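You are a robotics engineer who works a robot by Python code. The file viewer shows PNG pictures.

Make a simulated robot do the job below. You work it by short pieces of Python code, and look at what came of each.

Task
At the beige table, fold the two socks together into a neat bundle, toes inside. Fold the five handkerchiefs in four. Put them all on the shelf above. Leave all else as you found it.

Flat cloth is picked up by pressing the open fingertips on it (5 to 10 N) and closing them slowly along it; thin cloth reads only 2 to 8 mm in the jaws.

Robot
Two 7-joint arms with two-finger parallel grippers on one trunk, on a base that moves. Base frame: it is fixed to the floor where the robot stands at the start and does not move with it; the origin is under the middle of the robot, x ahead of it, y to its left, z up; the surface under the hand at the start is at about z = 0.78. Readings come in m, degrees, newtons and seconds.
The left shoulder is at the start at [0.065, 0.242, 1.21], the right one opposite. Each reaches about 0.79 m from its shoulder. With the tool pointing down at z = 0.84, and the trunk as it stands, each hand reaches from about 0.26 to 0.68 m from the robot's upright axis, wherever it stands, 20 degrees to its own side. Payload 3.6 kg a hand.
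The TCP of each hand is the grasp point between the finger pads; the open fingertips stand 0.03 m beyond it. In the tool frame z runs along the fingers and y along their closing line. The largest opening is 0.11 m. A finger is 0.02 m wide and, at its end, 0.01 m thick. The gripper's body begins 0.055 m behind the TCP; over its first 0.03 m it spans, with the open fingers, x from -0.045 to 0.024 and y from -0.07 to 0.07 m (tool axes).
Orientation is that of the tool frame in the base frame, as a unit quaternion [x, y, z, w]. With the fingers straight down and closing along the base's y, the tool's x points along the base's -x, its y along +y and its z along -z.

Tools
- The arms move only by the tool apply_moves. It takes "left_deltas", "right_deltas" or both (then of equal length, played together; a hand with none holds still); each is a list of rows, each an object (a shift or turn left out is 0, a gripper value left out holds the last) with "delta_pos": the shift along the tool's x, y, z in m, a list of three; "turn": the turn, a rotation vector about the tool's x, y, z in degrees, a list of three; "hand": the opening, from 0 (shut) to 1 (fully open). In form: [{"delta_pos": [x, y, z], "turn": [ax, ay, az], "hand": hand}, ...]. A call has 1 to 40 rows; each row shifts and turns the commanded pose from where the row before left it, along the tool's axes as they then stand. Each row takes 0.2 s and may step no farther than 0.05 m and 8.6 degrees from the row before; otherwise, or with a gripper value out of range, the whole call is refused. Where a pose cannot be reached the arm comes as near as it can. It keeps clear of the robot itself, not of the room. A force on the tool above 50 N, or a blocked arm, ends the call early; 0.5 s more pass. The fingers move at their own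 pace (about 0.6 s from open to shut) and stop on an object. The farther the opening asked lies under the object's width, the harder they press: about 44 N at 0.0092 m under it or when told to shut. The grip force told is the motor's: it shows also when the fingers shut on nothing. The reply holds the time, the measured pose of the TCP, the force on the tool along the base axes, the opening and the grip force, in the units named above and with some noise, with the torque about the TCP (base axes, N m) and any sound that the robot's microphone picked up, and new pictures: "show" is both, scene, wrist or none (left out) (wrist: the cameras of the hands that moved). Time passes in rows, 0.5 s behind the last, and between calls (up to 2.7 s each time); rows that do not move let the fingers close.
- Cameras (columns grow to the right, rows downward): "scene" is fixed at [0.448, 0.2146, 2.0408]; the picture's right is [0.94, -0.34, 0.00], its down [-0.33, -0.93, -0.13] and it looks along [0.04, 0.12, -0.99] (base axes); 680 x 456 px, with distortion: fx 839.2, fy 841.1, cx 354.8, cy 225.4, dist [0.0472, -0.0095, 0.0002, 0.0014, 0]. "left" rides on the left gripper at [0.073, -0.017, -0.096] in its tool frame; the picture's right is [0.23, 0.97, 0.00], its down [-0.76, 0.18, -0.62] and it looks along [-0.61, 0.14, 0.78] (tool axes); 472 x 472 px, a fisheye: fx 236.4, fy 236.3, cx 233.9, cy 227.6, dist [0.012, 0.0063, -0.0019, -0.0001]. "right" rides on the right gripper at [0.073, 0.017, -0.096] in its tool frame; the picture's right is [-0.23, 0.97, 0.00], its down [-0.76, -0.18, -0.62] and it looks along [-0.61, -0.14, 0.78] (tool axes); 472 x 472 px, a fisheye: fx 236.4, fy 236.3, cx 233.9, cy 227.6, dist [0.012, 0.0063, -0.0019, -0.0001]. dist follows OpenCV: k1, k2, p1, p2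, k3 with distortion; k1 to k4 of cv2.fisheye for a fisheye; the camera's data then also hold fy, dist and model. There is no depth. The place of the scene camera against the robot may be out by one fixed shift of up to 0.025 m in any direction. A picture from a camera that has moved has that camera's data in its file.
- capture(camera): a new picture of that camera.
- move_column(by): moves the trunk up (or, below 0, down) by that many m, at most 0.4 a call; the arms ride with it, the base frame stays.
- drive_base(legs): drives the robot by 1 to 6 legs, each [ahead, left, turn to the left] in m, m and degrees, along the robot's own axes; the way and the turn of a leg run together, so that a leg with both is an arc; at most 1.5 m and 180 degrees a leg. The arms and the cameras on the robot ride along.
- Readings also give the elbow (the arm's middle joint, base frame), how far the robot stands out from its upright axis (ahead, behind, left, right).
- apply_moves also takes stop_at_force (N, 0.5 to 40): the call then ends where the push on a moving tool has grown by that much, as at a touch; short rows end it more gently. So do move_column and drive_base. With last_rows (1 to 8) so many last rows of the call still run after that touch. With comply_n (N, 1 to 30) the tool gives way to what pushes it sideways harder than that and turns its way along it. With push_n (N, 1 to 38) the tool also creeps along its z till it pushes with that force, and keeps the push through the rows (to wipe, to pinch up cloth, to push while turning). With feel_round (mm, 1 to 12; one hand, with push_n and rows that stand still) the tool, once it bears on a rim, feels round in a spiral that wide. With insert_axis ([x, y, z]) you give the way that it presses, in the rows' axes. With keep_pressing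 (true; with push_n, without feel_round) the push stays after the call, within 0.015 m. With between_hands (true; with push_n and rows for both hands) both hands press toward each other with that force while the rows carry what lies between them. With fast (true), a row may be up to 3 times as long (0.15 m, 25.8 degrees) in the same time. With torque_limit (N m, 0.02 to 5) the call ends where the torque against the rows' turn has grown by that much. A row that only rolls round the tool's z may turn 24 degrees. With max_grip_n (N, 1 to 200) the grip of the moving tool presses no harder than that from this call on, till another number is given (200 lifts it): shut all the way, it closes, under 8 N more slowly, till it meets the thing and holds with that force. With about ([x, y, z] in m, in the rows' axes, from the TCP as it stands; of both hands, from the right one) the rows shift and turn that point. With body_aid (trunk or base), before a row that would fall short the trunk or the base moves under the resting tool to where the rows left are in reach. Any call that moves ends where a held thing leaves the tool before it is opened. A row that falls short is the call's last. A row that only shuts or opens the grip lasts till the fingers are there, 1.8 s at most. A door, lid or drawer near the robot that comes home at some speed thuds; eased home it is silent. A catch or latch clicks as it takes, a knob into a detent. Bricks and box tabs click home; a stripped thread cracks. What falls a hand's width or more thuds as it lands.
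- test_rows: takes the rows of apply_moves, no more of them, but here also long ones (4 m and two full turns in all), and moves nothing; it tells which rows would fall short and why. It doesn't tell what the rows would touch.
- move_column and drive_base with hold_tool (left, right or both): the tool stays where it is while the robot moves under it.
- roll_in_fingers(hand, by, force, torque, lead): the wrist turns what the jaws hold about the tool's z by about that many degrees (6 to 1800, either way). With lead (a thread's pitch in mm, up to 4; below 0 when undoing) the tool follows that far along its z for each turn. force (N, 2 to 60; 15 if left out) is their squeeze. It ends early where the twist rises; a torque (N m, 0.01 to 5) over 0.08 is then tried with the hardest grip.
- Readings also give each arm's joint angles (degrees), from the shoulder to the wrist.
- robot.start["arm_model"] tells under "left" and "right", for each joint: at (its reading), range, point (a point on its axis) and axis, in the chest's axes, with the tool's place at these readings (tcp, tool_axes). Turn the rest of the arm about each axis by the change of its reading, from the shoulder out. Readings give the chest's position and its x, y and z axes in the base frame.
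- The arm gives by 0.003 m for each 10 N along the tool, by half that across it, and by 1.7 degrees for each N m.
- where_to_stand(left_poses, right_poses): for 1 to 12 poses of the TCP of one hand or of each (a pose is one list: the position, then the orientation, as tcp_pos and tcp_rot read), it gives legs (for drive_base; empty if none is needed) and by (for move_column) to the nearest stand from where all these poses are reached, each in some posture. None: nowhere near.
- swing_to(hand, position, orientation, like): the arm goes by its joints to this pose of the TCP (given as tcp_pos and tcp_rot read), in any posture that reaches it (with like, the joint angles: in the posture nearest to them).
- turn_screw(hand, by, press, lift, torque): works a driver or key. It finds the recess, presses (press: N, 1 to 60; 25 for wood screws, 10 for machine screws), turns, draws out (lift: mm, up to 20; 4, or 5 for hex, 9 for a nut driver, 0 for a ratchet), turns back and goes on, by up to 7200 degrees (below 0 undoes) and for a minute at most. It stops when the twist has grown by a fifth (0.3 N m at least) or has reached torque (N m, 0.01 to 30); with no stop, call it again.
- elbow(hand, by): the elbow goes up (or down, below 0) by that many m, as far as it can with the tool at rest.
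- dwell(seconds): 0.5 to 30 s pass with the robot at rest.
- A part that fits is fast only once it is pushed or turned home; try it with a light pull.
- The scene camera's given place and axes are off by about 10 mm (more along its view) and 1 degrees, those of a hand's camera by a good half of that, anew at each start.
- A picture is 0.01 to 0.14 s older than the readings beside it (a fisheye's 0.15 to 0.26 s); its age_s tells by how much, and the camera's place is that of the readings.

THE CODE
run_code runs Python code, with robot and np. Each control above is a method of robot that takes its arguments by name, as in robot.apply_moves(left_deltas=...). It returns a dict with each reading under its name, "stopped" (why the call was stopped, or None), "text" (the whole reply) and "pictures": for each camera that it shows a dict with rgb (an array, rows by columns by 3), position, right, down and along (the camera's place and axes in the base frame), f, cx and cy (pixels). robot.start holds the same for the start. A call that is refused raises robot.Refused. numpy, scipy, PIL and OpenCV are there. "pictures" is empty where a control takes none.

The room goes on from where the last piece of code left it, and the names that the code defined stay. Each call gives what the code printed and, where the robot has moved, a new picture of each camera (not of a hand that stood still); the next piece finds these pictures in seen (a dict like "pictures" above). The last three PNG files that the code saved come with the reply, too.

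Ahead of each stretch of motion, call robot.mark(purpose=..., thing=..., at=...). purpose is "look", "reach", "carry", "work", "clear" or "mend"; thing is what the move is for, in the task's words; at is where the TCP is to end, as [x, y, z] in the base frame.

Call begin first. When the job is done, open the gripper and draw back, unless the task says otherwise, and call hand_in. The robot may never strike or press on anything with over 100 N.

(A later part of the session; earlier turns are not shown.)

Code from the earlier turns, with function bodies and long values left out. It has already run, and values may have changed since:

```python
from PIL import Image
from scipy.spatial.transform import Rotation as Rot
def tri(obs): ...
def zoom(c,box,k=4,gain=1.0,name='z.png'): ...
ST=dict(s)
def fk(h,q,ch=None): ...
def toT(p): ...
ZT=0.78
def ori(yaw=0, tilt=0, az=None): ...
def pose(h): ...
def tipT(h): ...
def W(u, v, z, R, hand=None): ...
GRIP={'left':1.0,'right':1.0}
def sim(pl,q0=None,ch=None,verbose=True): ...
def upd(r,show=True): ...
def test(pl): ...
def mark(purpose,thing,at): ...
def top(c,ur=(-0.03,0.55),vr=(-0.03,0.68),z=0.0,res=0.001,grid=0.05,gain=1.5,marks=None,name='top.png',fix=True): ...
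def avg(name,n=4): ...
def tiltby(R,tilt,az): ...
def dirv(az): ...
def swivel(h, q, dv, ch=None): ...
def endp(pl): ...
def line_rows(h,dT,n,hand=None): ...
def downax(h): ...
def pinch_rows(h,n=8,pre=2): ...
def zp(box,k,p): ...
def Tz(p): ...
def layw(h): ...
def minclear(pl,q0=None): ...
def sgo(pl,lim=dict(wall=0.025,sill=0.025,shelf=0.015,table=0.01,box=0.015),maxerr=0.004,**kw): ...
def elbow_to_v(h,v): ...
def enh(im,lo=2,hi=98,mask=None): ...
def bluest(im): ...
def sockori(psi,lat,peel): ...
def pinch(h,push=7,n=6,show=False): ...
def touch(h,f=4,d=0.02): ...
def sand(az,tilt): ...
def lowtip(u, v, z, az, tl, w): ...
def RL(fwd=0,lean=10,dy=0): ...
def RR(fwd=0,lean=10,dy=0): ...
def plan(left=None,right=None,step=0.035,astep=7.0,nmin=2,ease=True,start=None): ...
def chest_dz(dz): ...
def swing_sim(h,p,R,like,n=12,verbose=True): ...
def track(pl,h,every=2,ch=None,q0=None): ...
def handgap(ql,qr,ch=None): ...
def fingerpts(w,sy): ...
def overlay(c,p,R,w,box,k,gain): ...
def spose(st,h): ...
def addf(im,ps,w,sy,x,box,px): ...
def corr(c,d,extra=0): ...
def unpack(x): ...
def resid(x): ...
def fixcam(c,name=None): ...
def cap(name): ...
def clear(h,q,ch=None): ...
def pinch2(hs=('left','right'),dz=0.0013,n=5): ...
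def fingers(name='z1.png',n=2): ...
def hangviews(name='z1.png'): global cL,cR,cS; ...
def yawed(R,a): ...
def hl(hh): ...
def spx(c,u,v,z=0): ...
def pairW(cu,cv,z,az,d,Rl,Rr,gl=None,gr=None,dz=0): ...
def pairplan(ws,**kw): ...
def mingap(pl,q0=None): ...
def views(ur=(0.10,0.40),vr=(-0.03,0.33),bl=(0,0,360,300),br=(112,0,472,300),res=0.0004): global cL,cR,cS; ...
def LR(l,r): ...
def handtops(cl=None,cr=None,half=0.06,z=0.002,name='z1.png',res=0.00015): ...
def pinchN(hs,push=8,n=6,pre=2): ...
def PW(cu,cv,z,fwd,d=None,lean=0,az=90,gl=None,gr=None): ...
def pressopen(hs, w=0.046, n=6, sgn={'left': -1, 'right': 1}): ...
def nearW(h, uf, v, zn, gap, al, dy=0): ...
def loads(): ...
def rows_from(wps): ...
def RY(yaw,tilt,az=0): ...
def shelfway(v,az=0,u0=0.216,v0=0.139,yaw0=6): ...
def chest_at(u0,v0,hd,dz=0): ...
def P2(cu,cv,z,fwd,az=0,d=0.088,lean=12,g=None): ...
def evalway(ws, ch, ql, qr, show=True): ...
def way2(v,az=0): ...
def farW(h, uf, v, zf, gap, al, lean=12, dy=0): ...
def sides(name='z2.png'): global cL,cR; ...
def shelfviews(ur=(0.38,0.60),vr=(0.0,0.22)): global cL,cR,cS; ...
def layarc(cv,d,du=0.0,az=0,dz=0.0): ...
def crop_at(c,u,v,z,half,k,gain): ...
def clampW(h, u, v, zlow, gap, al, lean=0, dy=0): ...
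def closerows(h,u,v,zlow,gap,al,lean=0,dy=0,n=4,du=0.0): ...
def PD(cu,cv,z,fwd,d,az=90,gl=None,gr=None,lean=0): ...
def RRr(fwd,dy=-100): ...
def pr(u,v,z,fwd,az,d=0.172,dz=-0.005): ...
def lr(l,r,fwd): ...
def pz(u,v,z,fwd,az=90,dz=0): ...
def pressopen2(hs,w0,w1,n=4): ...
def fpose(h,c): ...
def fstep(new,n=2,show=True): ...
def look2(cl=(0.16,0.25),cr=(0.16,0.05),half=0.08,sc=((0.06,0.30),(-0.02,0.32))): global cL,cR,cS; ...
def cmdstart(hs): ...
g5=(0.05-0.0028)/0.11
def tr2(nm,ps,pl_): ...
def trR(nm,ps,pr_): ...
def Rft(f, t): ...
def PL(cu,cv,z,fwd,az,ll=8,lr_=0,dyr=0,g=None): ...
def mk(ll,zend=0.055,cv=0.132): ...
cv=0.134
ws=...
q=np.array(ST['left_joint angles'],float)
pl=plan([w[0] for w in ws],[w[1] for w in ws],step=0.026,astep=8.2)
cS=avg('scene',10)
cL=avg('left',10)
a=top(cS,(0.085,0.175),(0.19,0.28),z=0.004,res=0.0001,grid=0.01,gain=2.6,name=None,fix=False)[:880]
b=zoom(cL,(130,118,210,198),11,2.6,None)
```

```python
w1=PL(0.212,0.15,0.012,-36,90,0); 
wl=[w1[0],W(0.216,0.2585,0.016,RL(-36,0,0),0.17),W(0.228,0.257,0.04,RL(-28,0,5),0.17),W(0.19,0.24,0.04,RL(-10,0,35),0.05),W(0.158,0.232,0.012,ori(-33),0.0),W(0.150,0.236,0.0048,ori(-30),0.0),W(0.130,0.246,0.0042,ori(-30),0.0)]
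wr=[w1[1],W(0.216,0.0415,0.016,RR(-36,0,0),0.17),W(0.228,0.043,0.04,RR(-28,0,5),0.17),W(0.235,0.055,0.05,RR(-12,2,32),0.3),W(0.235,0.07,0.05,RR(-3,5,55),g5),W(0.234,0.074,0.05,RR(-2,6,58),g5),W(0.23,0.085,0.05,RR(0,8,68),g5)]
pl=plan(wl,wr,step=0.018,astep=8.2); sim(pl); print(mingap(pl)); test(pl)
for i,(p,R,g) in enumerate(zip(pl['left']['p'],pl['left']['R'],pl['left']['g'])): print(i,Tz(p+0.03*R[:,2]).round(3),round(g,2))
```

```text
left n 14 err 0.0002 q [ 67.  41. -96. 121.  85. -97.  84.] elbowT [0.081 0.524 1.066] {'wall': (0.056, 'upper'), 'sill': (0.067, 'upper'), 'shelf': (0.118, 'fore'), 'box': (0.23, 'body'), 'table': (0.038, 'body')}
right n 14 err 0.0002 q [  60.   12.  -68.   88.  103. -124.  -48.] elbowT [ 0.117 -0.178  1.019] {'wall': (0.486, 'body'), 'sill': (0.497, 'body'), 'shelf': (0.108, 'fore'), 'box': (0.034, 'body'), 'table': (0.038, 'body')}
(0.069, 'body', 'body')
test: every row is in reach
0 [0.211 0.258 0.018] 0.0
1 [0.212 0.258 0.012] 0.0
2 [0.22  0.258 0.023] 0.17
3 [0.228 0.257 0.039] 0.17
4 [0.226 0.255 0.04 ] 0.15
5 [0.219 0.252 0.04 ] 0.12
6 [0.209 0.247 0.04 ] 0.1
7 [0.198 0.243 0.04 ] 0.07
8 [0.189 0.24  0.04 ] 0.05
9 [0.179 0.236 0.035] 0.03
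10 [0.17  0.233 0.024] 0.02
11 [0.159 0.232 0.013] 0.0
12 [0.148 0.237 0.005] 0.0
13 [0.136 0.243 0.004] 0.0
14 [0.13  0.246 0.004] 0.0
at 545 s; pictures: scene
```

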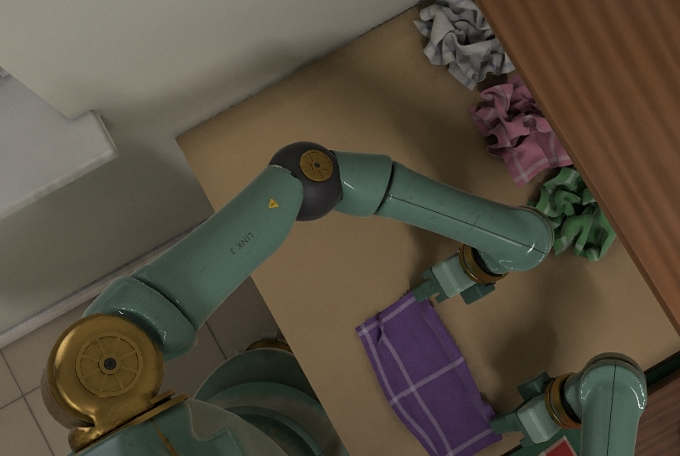

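```python
def with_open(pl,w):
    # a first row that only opens the fingers
    for h in pl: pl[h]['rows']=[{'hand':float(w[h])} if h in w else {}]+pl[h]['rows']
    return pl
GRIP['left']=GRIP['right']=0.15
wl=[W(0.226,0.257,0.04,RL(-30,0,3),0.15),W(0.19,0.24,0.042,RL(-10,0,35),0.05),W(0.160,0.231,0.014,ori(-33),0.0),W(0.151,0.2355,0.0048,ori(-30),0.0),W(0.130,0.246,0.0042,ori(-30),0.0),W(0.130,0.246,0.0014,ori(-30),0.0)]
wr=[W(0.226,0.043,0.04,RR(-30,0,3),0.15),W(0.235,0.055,0.05,RR(-12,2,32),0.3),W(0.235,0.07,0.05,RR(-3,5,55),g5),W(0.234,0.074,0.05,RR(-2,6,58),g5),W(0.231,0.083,0.05,RR(0,8,66),g5),W(0.23,0.085,0.05,RR(0,8,68),g5)]
pl=with_open(plan(wl,wr,step=0.014,astep=8.2),{'left':0.15,'right':0.15})
mark('work','purple handkerchief',wl[-1][0])
sgo(pl)
cS=avg('scene',3); cL=avg('left',3); cR=avg('right',3)
zoom(cL,(110,80,370,260),4,2.2,'z1.png'); top(cS,(0.04,0.30),(-0.02,0.32),res=0.0004,grid=0.02,gain=2,fix=False);
```

```text
| left joints allow a turn about the tool's z of: [260.0, -90.0]
  | right joints allow a turn about the tool's z of: [230.0, -130.0]
  | stops so far: 1
left tip [0.1298 0.2463 0.003 ] w 0.0 F [1.1, -0.7, 5.3] elbowT [0.077 0.525 1.06 ] q [65, 41, -94, 122, 85, -98, 84]
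right tip [0.2298 0.0847 0.0493] w 0.0469 F [0.7, 0.4, 0.6] elbowT [ 0.117 -0.177  1.019] q [60, 12, -68, 88, 103, -124, -48]
at 549 s; pictures: scene, right, left, z1.png, top.png
```

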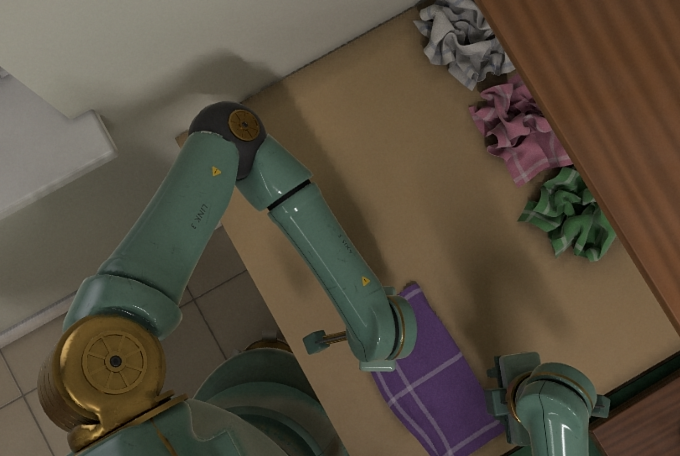

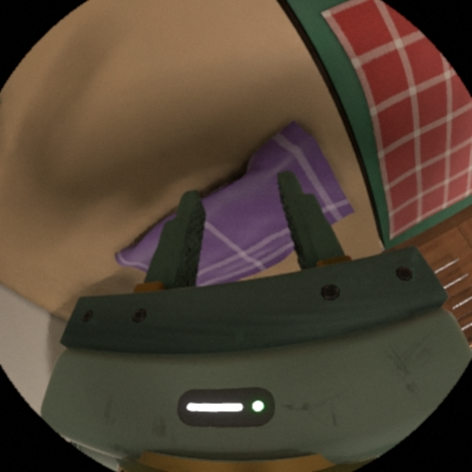

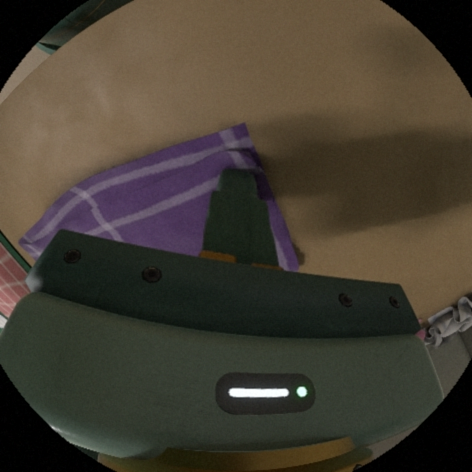

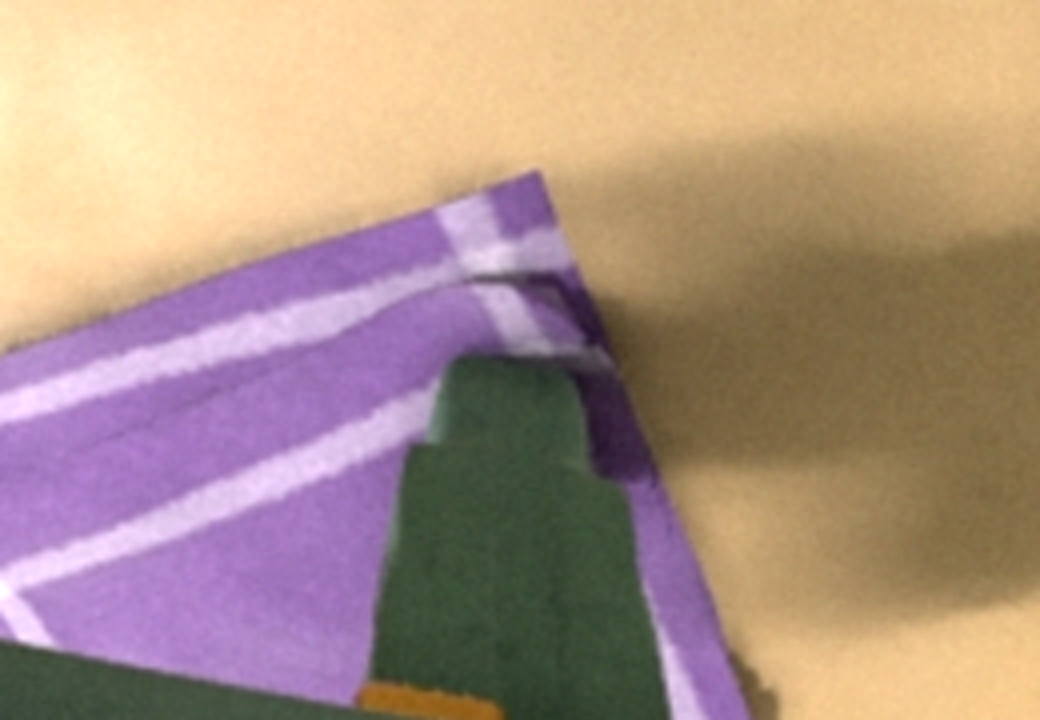

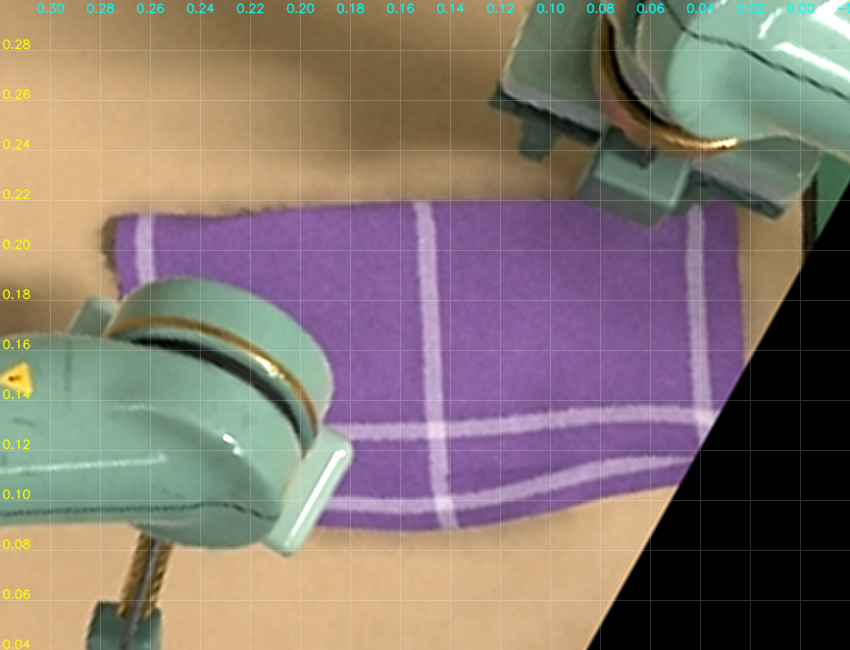

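```python
p0,R0=pose('left')
wl_,wr_=P2(0.163,0.146,0.025,0,93,d=0.082,lean=13,g=g5)
wl=[W(0.129,0.245,0.02,ori(-28),0.05),W(0.122,0.20,0.035,RL(0,8,80),0.3),wl_]
wr=[W(0.228,0.092,0.05,RR(0,9,71),g5),W(0.216,0.125,0.042,RR(0,12,84),g5),wr_]
pl=plan(wl,wr,step=0.025,astep=8.2,start={'left':(p0-np.array([0,0,0.0016]),R0)}); sim(pl); print(mingap(pl)); test(pl)
```

```text
left n 8 err 0.0000 q [  66.   21.  -99.  122.   80. -114.  144.] elbowT [0.118 0.427 1.038] {'wall': (0.054, 'upper'), 'sill': (0.061, 'upper'), 'shelf': (0.218, 'upper'), 'box': (0.206, 'body'), 'table': (0.083, 'body')}
right n 8 err 0.0002 q [  59.   -2.  -69.   72.  103. -126.  -72.] elbowT [ 0.112 -0.102  1.013] {'wall': (0.422, 'body'), 'sill': (0.424, 'body'), 'shelf': (0.12, 'fore'), 'box': (0.109, 'finger'), 'table': (0.102, 'body')}
(0.032, 'body', 'body')
test: every row is in reach
at 549 s; pictures: scene
```

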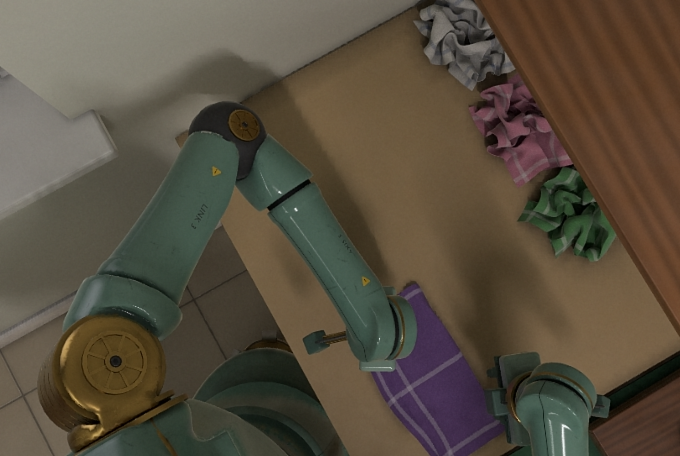

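```python
mark('reach','purple handkerchief',wl_[0])
sgo(pl)
cL=avg('left',4); cR=avg('right',4)
a=top(cL,(0.07,0.24),(0.0,0.30),z=0.003,res=0.0003,grid=0.02,gain=2.0,name=None,fix=False); b=top(cR,(0.07,0.24),(0.0,0.30),z=0.003,res=0.0003,grid=0.02,gain=1.8,name=None,fix=False)
Image.fromarray(np.vstack([b,a])).save('z1.png')
```

```text
| left joints allow a turn about the tool's z of: [320.0, -30.0]
  | right joints allow a turn about the tool's z of: [250.0, -100.0]
  | stops so far: 1
left tip [0.1216 0.1438 0.0242] w 0.048 F [-0.6, 0.1, 0.6] elbowT [0.117 0.426 1.037] q [66, 21, -99, 122, 80, -115, 145]
right tip [0.2052 0.1479 0.0257] w 0.0469 F [0.2, 0.2, 0.3] elbowT [ 0.112 -0.102  1.013] q [59, -2, -69, 73, 103, -127, -71]
at 551 s; pictures: scene, right, left, z1.png
```

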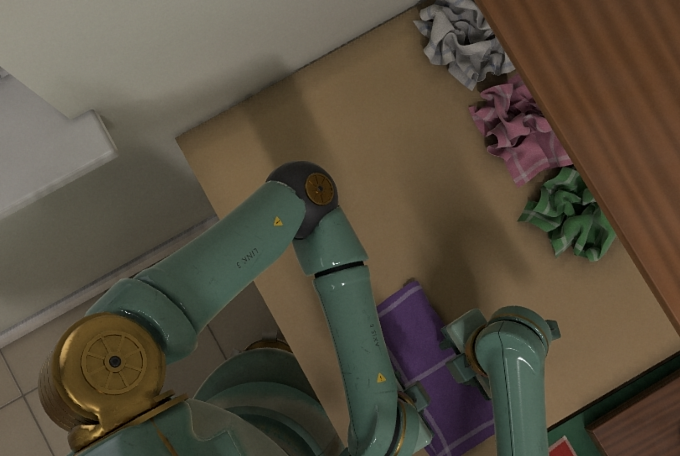

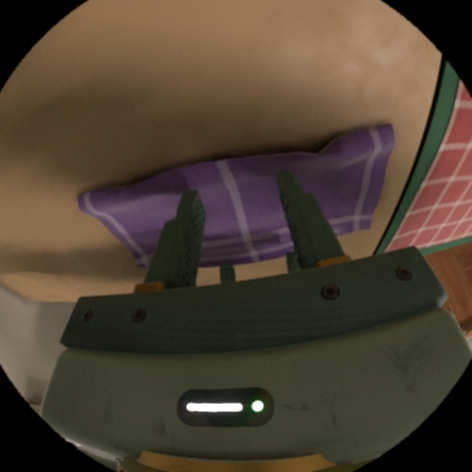

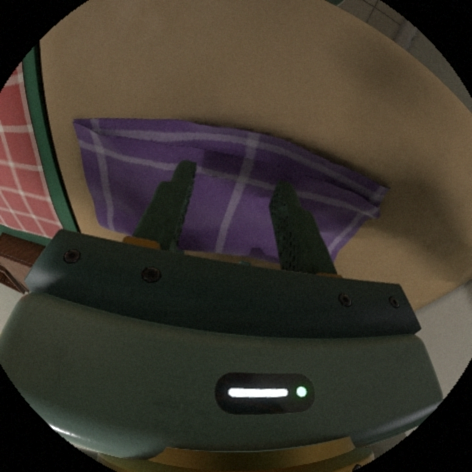

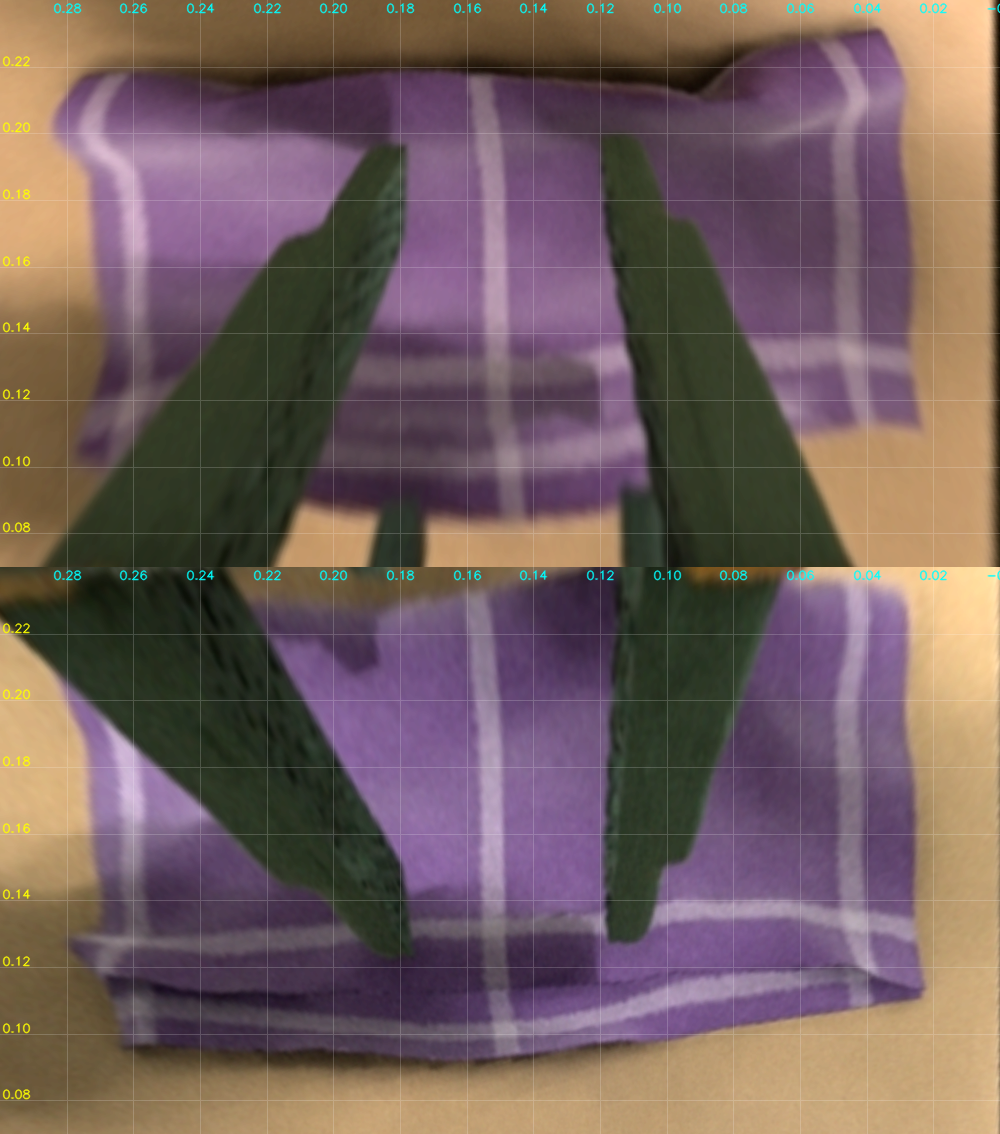

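```python
wl_,wr_=P2(0.1645,0.1485,0.005,0,93,d=0.082,lean=13)
wl_=(wl_[0]+np.array([0,0,0.0008]),wl_[1],None); wr_=(wr_[0]-np.array([0,0,0.0004]),wr_[1],None)
pl=plan([wl_],[wr_],step=0.008,nmin=3)
sgo(pl,quiet=True); print(tipT('left'),tipT('right'),ST['left_force'],ST['right_force'])
pinchN(['left','right'])
cL=avg('left',3); cR=avg('right',3)
Image.fromarray(np.hstack([zoom(cL,(60,70,400,290),2.8,2.0,None),zoom(cR,(70,70,410,290),2.8,1.8,None)])).save('z1.png')
```

```text
[0.12414657 0.14675332 0.78646074] [0.20528816 0.15124804 0.78436339] [0.1, -0.3, 0.3] [-0.2, -0.1, 0.8]
left pinch: w 0.0023 grip 43.9 tip [0.1253 0.1458 0.0047] F [1.4, 0.1, 8.8] None
right pinch: w 0.0027 grip 14.1 tip [0.2039 0.1514 0.0036] F [-1.2, -1.4, 9.2] None
took 7.8
at 561 s; pictures: scene, right, left, z1.png
```

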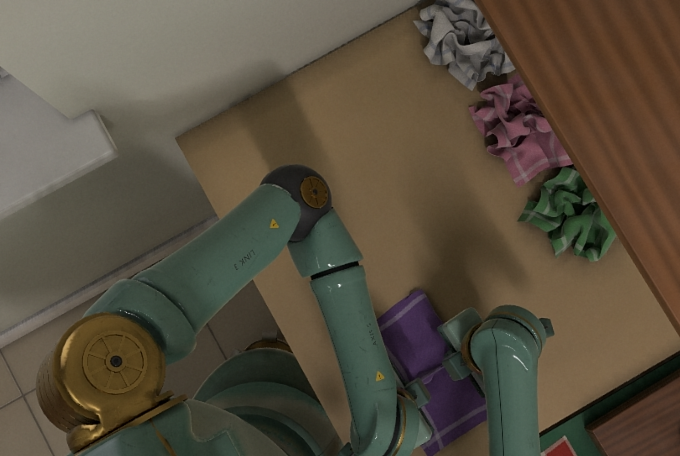

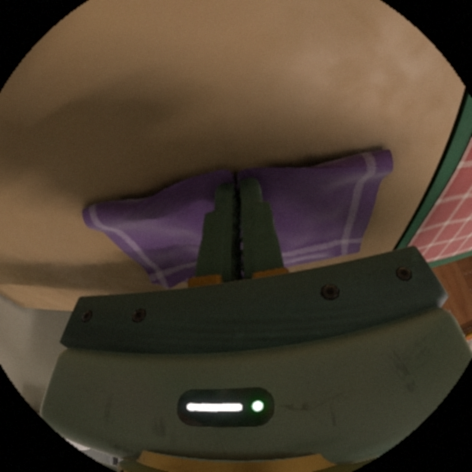

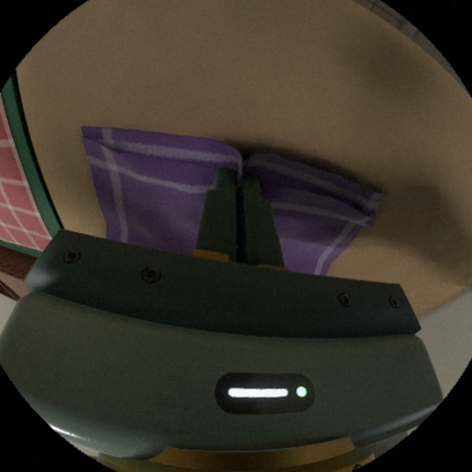

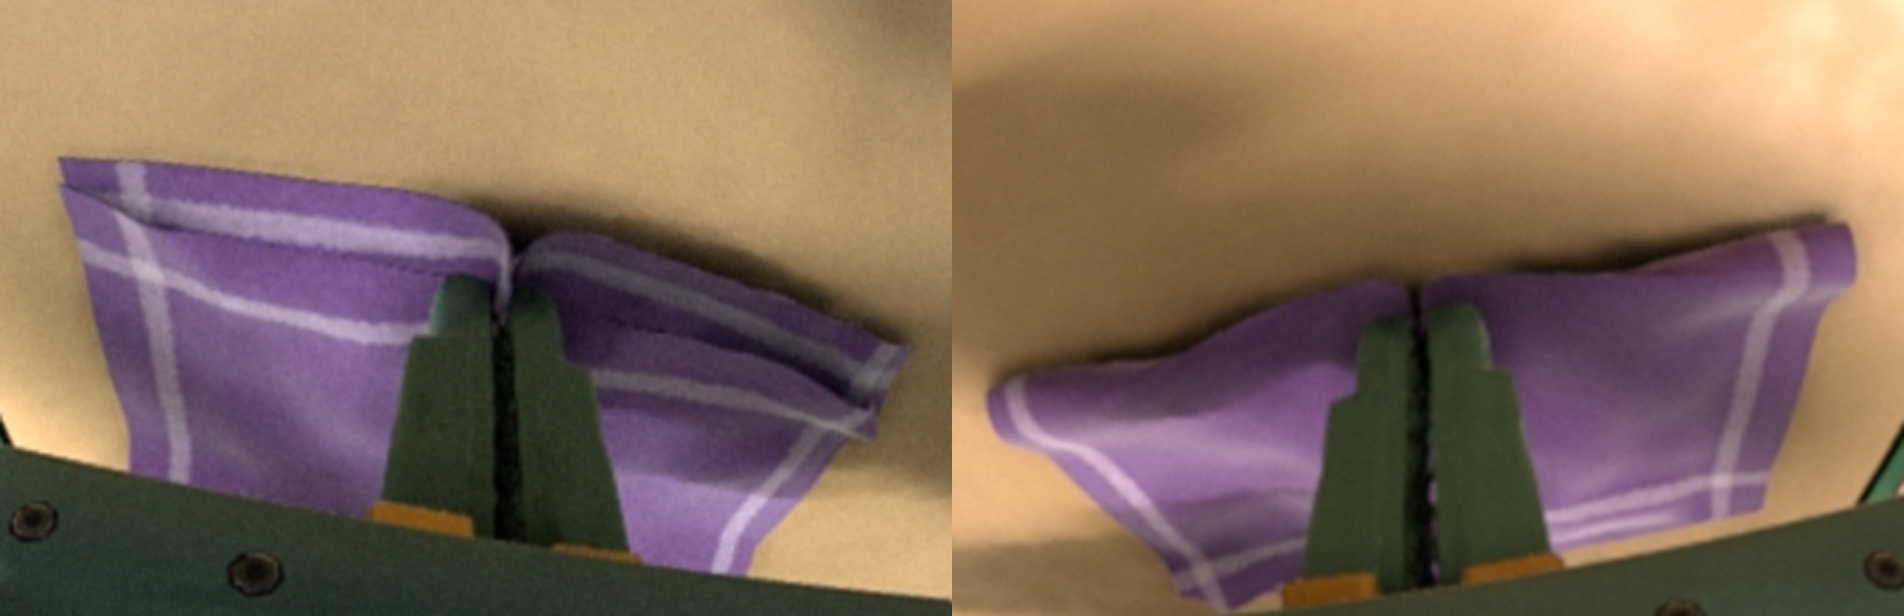

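```python
D2=0.081
def carry_ws(cv,az=0,u0=0.25,v0=0.17):
    return [P2(u0,v0,0.24,24,az,d=D2,lean=13),P2(0.29,v0+0.45*(cv-v0),0.38,46,az,d=D2,lean=13),P2(0.315,v0+0.75*(cv-v0),0.53,59,az,d=D2,lean=13),P2(0.42,cv,0.578,66,az,d=D2,lean=13),P2(0.54,cv,0.556,70,az,d=D2,lean=13)]
def lay_ws(cv,az=0,du=0,dz=0,uend=0.42):
    out=[]
    for u,z,t in [(0.533,0.537,69),(0.502,0.526,66),(0.463,0.502,60),(0.435,0.470,53),(0.420,0.448,49)]:
        s=u-0.47; out.append(P2(0.47+du+s*np.cos(np.radians(az)),cv+s*np.sin(np.radians(az)),z+dz,t,az,d=D2,lean=13))
    return out
ql=np.array([80,30,-70,120,115,-130,45.]); qr=np.array([80,25,-75,115,115,-125,40.])
for st in [(-0.206,0.101,0),(-0.206,0.101,10),(-0.2,0.13,8),(-0.2,0.15,10)]:
    for az in (0,12):
        print(st,az); evalway(carry_ws(0.25,az)+lay_ws(0.25,az),chest_at(*st),ql,qr)
```

```text
(-0.206, 0.101, 0) 0
  L (np.float64(0.0), np.float64(0.519), {'wall': (0.048, 'upper'), 'sill': (0.092, 'upper'), 'shelf': (0.047, 'body')}) R (np.float64(0.0), np.float64(0.6), (0.047, 'body')) gap (0.032, 'body', 'body')
(-0.206, 0.101, 0) 12
  L (np.float64(0.0), np.float64(0.509), {'wall': (0.056, 'upper'), 'sill': (0.109, 'upper'), 'shelf': (0.053, 'body')}) R (np.float64(0.0), np.float64(0.6), (0.034, 'body')) gap (0.031, 'body', 'body')
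(-0.206, 0.101, 10) 0
  L (np.float64(0.0), np.float64(0.559), {'wall': (0.067, 'upper'), 'sill': (0.075, 'upper'), 'shelf': (0.047, 'body')}) R (np.float64(0.0), np.float64(0.56), (0.047, 'body')) gap (0.031, 'body', 'body')
(-0.206, 0.101, 10) 12
  L (np.float64(0.0), np.float64(0.549), {'wall': (0.069, 'upper'), 'sill': (0.09, 'upper'), 'shelf': (0.053, 'body')}) R (np.float64(0.0), np.float64(0.56), (0.034, 'body')) gap (0.031, 'body', 'body')
(-0.2, 0.13, 8) 0
  L (np.float64(0.0), np.float64(0.547), {'wall': (0.053, 'upper'), 'sill': (0.08, 'upper'), 'shelf': (0.047, 'body')}) R (np.float64(0.0), np.float64(0.549), (0.047, 'body')) gap (0.031, 'body', 'body')
(-0.2, 0.13, 8) 12
  L (np.float64(0.0), np.float64(0.539), {'wall': (0.057, 'upper'), 'sill': (0.096, 'upper'), 'shelf': (0.053, 'body')}) R (np.float64(0.0), np.float64(0.551), (0.034, 'body')) gap (0.031, 'body', 'body')
(-0.2, 0.15, 10) 0
  L (np.float64(0.0), np.float64(0.556), {'wall': (0.053, 'upper'), 'sill': (0.076, 'upper'), 'shelf': (0.047, 'body')}) R (np.float64(0.0), np.float64(0.532), (0.047, 'body')) gap (0.031, 'body', 'body')
(-0.2, 0.15, 10) 12
  L (np.float64(0.0), np.float64(0.55), {'wall': (0.057, 'upper'), 'sill': (0.092, 'upper'), 'shelf': (0.053, 'body')}) R (np.float64(0.0), np.float64(0.535), (0.034, 'body')) gap (0.031, 'body', 'body')
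at 561 s; pictures: none, as the robot has not moved
```

```python
CV=0.247
lift=[P2(0.1645,0.1485,0.04,0,93,d=D2,lean=13),P2(0.17,0.15,0.11,0,84,d=D2,lean=13),P2(0.21,0.16,0.165,9,42,d=D2,lean=13)]
ws=lift+carry_ws(CV); ws[-1]=P2(0.528,CV,0.556,70,0,d=D2,lean=13); wsl=lay_ws(CV,du=-0.012)
def coarse(h,wps):
    p0,R0=pose(h); rows=[]
    for p,R,g in wps:
        rows.append({'delta_pos':[float(x) for x in R0.T@(p-p0)],'turn':[float(x) for x in np.degrees(Rot.from_matrix(R0.T@R).as_rotvec())]}); p0,R0=p,R
    return rows
print(robot.test_rows(left_deltas=coarse('left',[w[0] for w in ws+wsl]),right_deltas=coarse('right',[w[1] for w in ws+wsl]))['text'])
st={h:(pose(h)[0]-np.array([0,0,0.0027]),pose(h)[1]) for h in ('left','right')}
pl=plan([w[0] for w in ws+wsl],[w[1] for w in ws+wsl],step=0.04,astep=8.2,start=st); sim(pl); print(mingap(pl)); track(pl,'right',every=4)
```

```text
every row is in reach
left n 39 err 0.0002 q [  85.   35.  -39.  103.   94. -116.  -10.] elbowT [0.128 0.506 1.166] {'wall': (0.033, 'upper'), 'sill': (0.1, 'upper'), 'shelf': (0.053, 'body'), 'box': (0.197, 'body'), 'table': (0.079, 'body')}
right n 39 err 0.0002 q [  99.   -7.  -57.   74.   75. -112.    6.] elbowT [ 0.17  -0.08   1.221] {'wall': (0.419, 'body'), 'sill': (0.421, 'body'), 'shelf': (0.053, 'body'), 'box': (0.124, 'body'), 'table': (0.078, 'body')}
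(0.025, 'body', 'body')
0 [  56.   -3.  -69.   68.   97. -123.  -77.] [ 0.102 -0.094  1.004] 0.425 0.419 0.0
4 [  68.    1.  -70.   80.  119. -133.  -52.] [ 0.141 -0.119  1.057] 0.429 0.426 0.0
8 [  71.    9.  -66.   90.  117. -124.  -32.] [ 0.147 -0.162  1.068] 0.472 0.45 0.0
12 [  71.   15.  -65.  102.  107. -115.   -6.] [ 0.145 -0.195  1.075] 0.507 0.478 0.0
16 [  79.   16.  -71.  113.   98. -117.   32.] [ 0.159 -0.198  1.113] 0.473 0.497 0.0
20 [  92.   10.  -71.  114.   95. -124.   42.] [ 0.174 -0.17   1.179] 0.466 0.476 0.0
24 [ 105.    4.  -65.  104.   94. -128.   36.] [ 0.172 -0.134  1.255] 0.492 0.451 0.0
28 [ 110.   -4.  -58.   84.   79. -119.   14.] [ 0.162 -0.093  1.283] 0.541 0.428 0.0
32 [112. -13. -60.  43.  56. -76. -21.] [ 0.148 -0.044  1.29 ] 0.613 0.421 0.0
36 [104.  -8. -59.  66.  63. -97.  -5.] [ 0.166 -0.074  1.248] 0.559 0.421 0.0
at 561 s; pictures: scene
```

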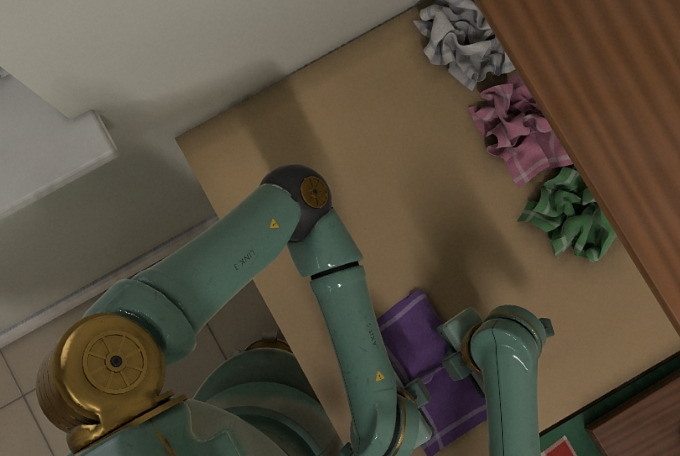

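```python
for w in ws:
    print([ (toT(x[0]+0.03*x[1][:,2])-np.array([0,0,ZT])).round(3).tolist() for x in w], [x[2] for x in w])
pl=plan([w[0] for w in ws],[w[1] for w in ws],step=0.04,astep=8.2,start=st)
print(len(pl['left']['rows']), minclear(pl))
```

```text
[[0.124, 0.146, 0.04], [0.205, 0.151, 0.04]] [None, None]
[[0.13, 0.154, 0.11], [0.21, 0.146, 0.11]] [None, None]
[[0.183, 0.19, 0.165], [0.237, 0.13, 0.165]] [None, None]
[[0.25, 0.211, 0.24], [0.25, 0.129, 0.24]] [None, None]
[[0.29, 0.245, 0.38], [0.29, 0.164, 0.38]] [None, None]
[[0.315, 0.268, 0.53], [0.315, 0.187, 0.53]] [None, None]
[[0.42, 0.288, 0.578], [0.42, 0.206, 0.578]] [None, None]
[[0.528, 0.288, 0.556], [0.528, 0.206, 0.556]] [None, None]
34 ({'wall': (0.033, 'upper', 'left'), 'sill': (0.1, 'upper', 'left'), 'shelf': (0.062, 'fore', 'right'), 'box': (0.124, 'body', 'right'), 'table': (0.078, 'body', 'right')}, np.float64(0.00010741932206644911))
at 561 s; pictures: none, as the robot has not moved
```

```python
mark('carry','purple handkerchief',ws[-1][1][0])
r=sgo(pl,lim=dict(wall=0.025,sill=0.025,shelf=0.015,table=-0.01,box=0.015))
shelfviews(ur=(0.36,0.60),vr=(0.12,0.38))
Image.fromarray(cS['rgb']).save('z3.png')
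```

```text
| left joints allow a turn about the tool's z of: [130.0, -250.0]
  | right joints allow a turn about the tool's z of: [210.0, -150.0]
  | stops so far: 1
left tip [0.5296 0.2912 0.5532] w 0.0023 F [-0.7, -0.3, -0.2] elbowT [0.156 0.455 1.205] q [94, 24, -39, 76, 67, -84, -41]
right tip [0.5276 0.2081 0.5551] w 0.0027 F [0.2, 0.5, 0.0] elbowT [ 0.144 -0.032  1.289] q [113, -15, -62, 36, 54, -69, -25]
at 569 s; pictures: scene, right, left, z2.png, z3.png
```

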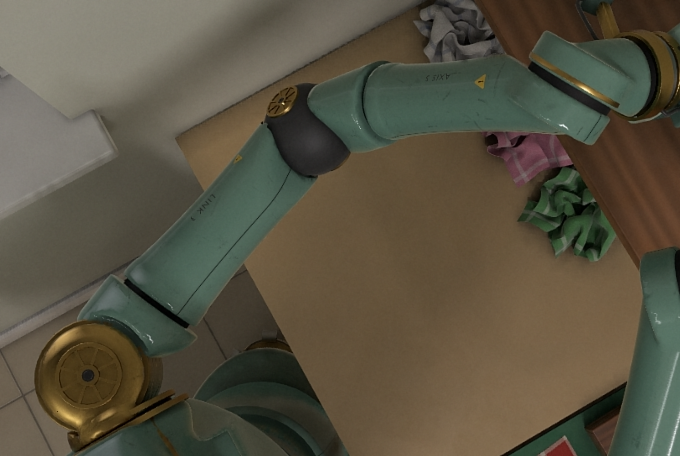

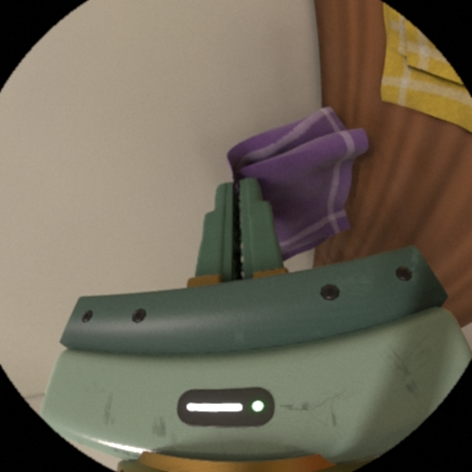

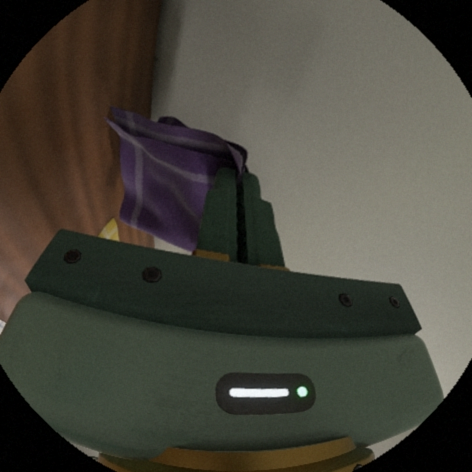

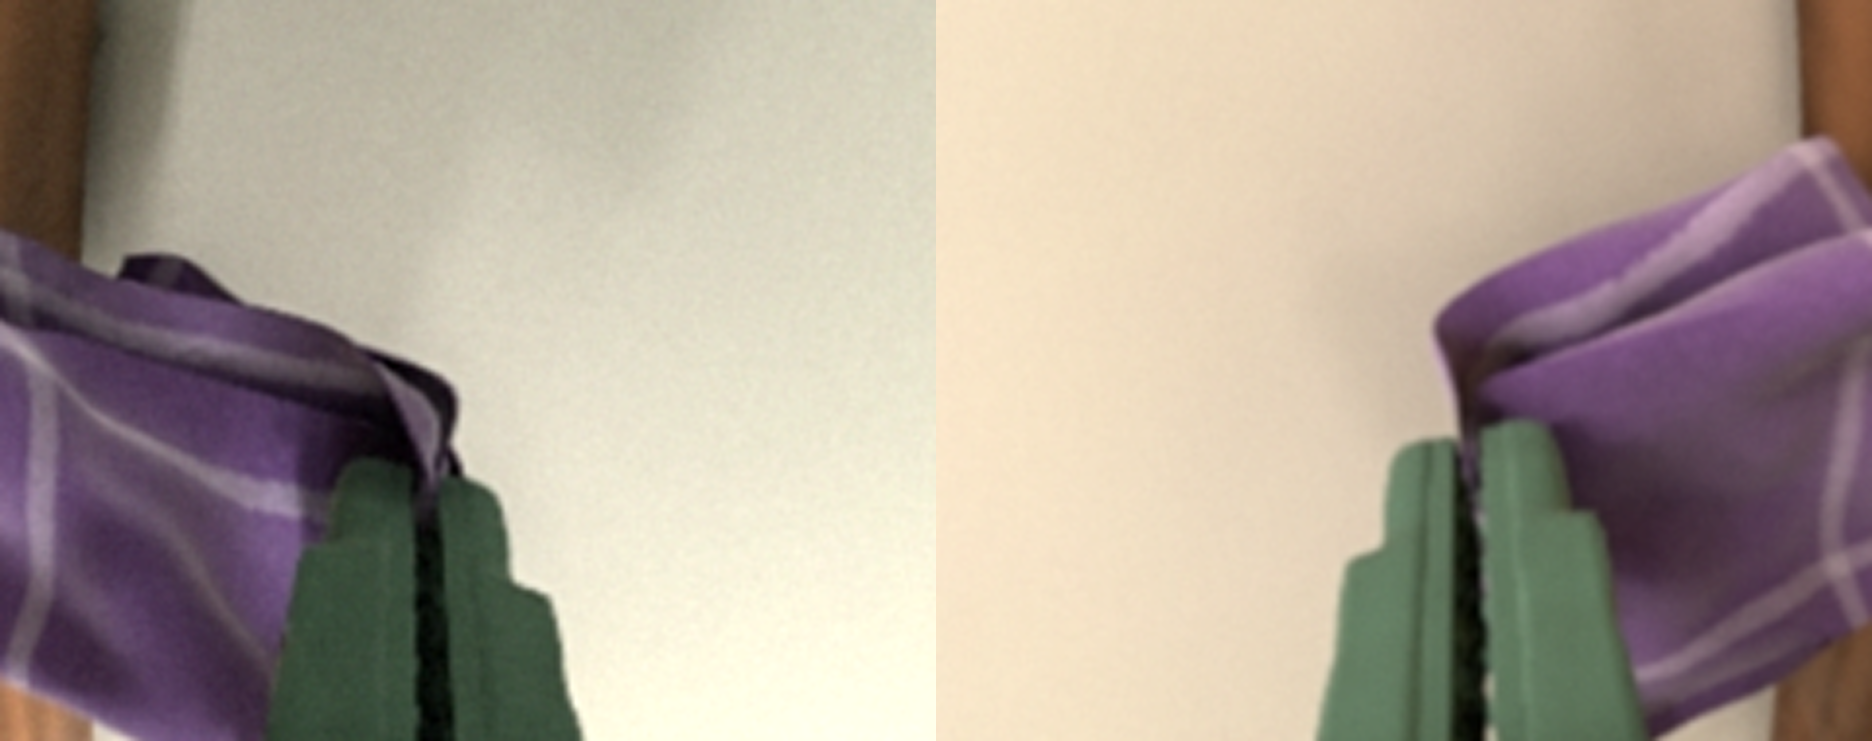

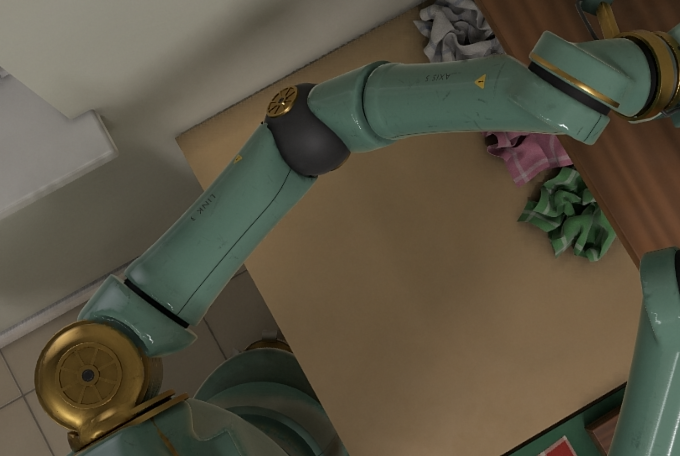

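```python
a=zoom(cL,(90,90,270,270),5,2.2,None); b=zoom(cR,(210,90,390,270),5,1.5,None)
Image.fromarray(np.hstack([a,b])).save('z2.png')
```

```text
at 569 s; pictures: z2.png
```

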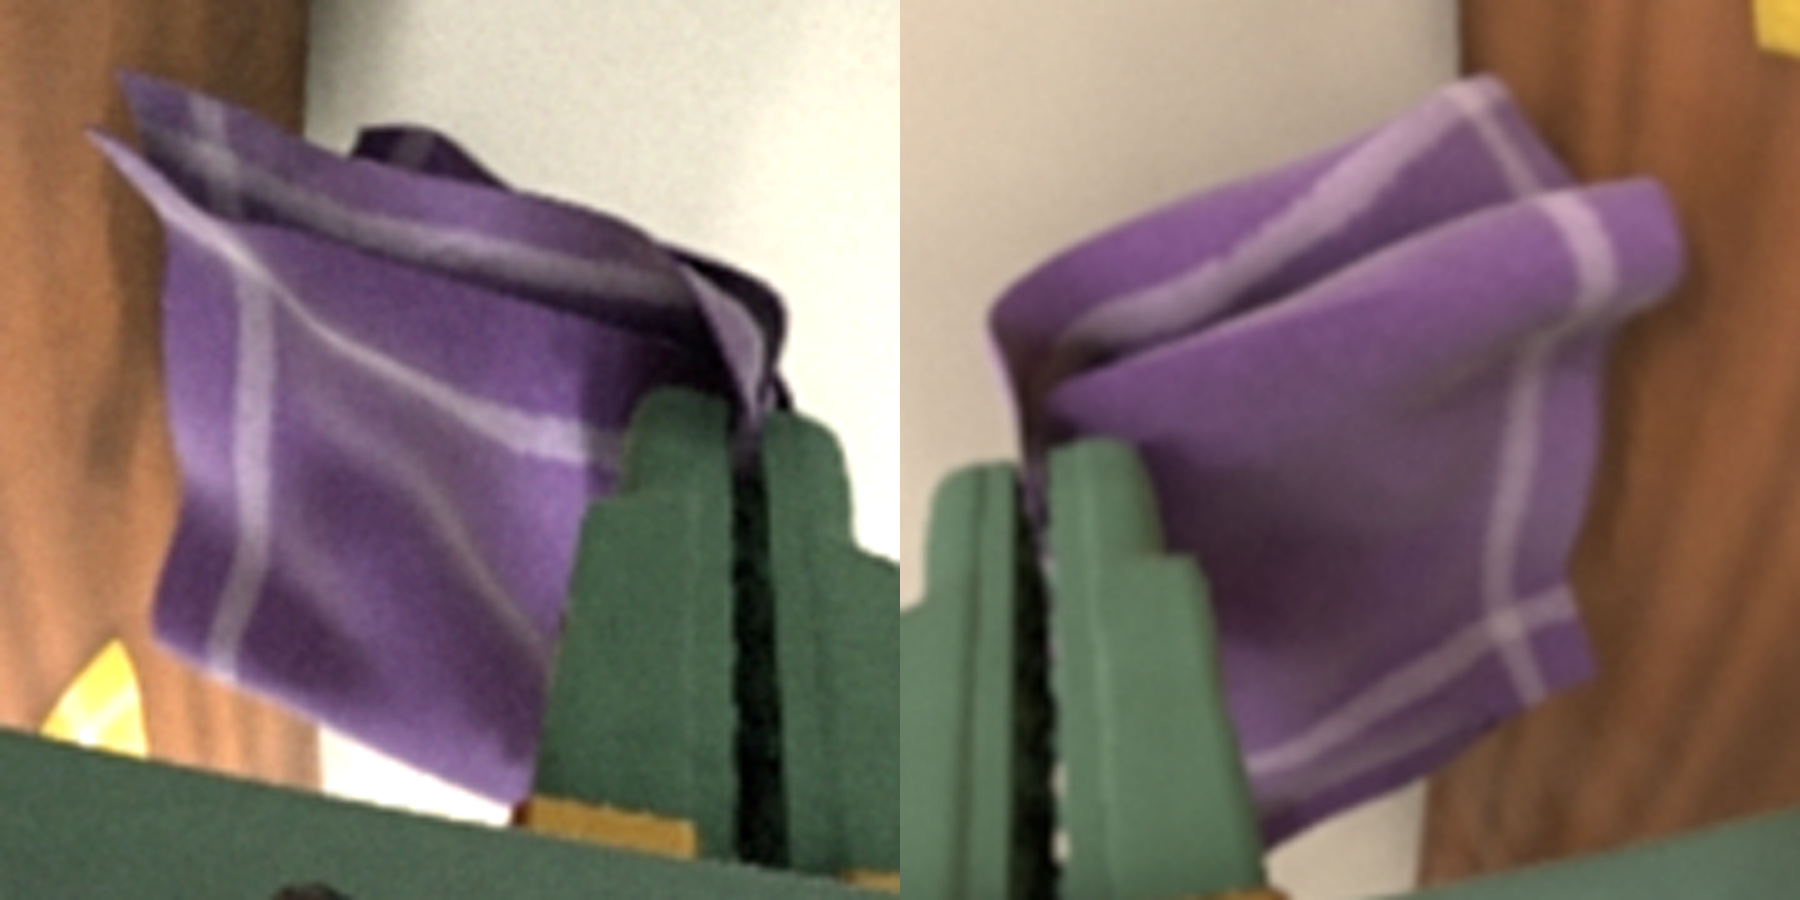

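```python
def tt(obs):
    p,e=tri(obs); q=toT(p); q[2]-=ZT; return q.round(4),np.round(e,4)
print(tt([(cL,(90+90/5,90+130/5)),(cR,(210+697/5,90+675/5))]))
print(tt([(cL,(90+155/5,90+635/5)),(cR,(210+775/5,90+260/5))]))
for w in wsl: print([ (toT(x[0]+0.03*x[1][:,2])-np.array([0,0,ZT])).round(3).tolist() for x in w])
pl=plan([w[0] for w in wsl],[w[1] for w in wsl],step=0.016,astep=4)
print(len(pl['left']['rows']),minclear(pl))
```

```text
(array([0.5253, 0.3061, 0.4497]), array([0.0013, 0.0013]))
(array([0.5208, 0.2019, 0.4549]), array([0.0003, 0.0003]))
[[0.521, 0.287, 0.537], [0.521, 0.206, 0.537]]
[[0.49, 0.288, 0.526], [0.49, 0.206, 0.526]]
[[0.451, 0.288, 0.502], [0.451, 0.206, 0.502]]
[[0.423, 0.287, 0.47], [0.423, 0.206, 0.47]]
[[0.408, 0.288, 0.448], [0.408, 0.206, 0.448]]
12 ({'wall': (0.065, 'upper', 'left'), 'sill': (0.143, 'upper', 'left'), 'shelf': (0.053, 'body', 'left'), 'box': (0.352, 'upper', 'right'), 'table': (0.323, 'upper', 'left')}, np.float64(0.00017612421185116825))
at 569 s; pictures: none, as the robot has not moved
```

```python
mark('carry','purple handkerchief',wsl[-1][1][0])
r=sgo(pl,lim=dict(wall=0.025,sill=0.025,shelf=-0.01))
shelfviews(ur=(0.36,0.60),vr=(0.12,0.38))
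a=zoom(cL,(130,30,350,250),4,2.2,None); b=zoom(cR,(120,30,340,250),4,1.5,None)
Image.fromarray(np.hstack([a,b])).save('z2.png')
```

```text
| left joints allow a turn about the tool's z of: [160.0, -180.0]
  | right joints allow a turn about the tool's z of: [180.0, -180.0]
  | stops so far: 1
left tip [0.4084 0.2874 0.4484] w 0.0023 F [-0.3, -1.0, 0.1] elbowT [0.124 0.514 1.175] q [87, 37, -42, 104, 94, -113, -9]
right tip [0.4086 0.207  0.4481] w 0.0027 F [0.2, 0.4, -0.1] elbowT [ 0.171 -0.085  1.231] q [100, -6, -60, 74, 77, -110, 7]
at 572 s; pictures: scene, right, left, z2.png
```

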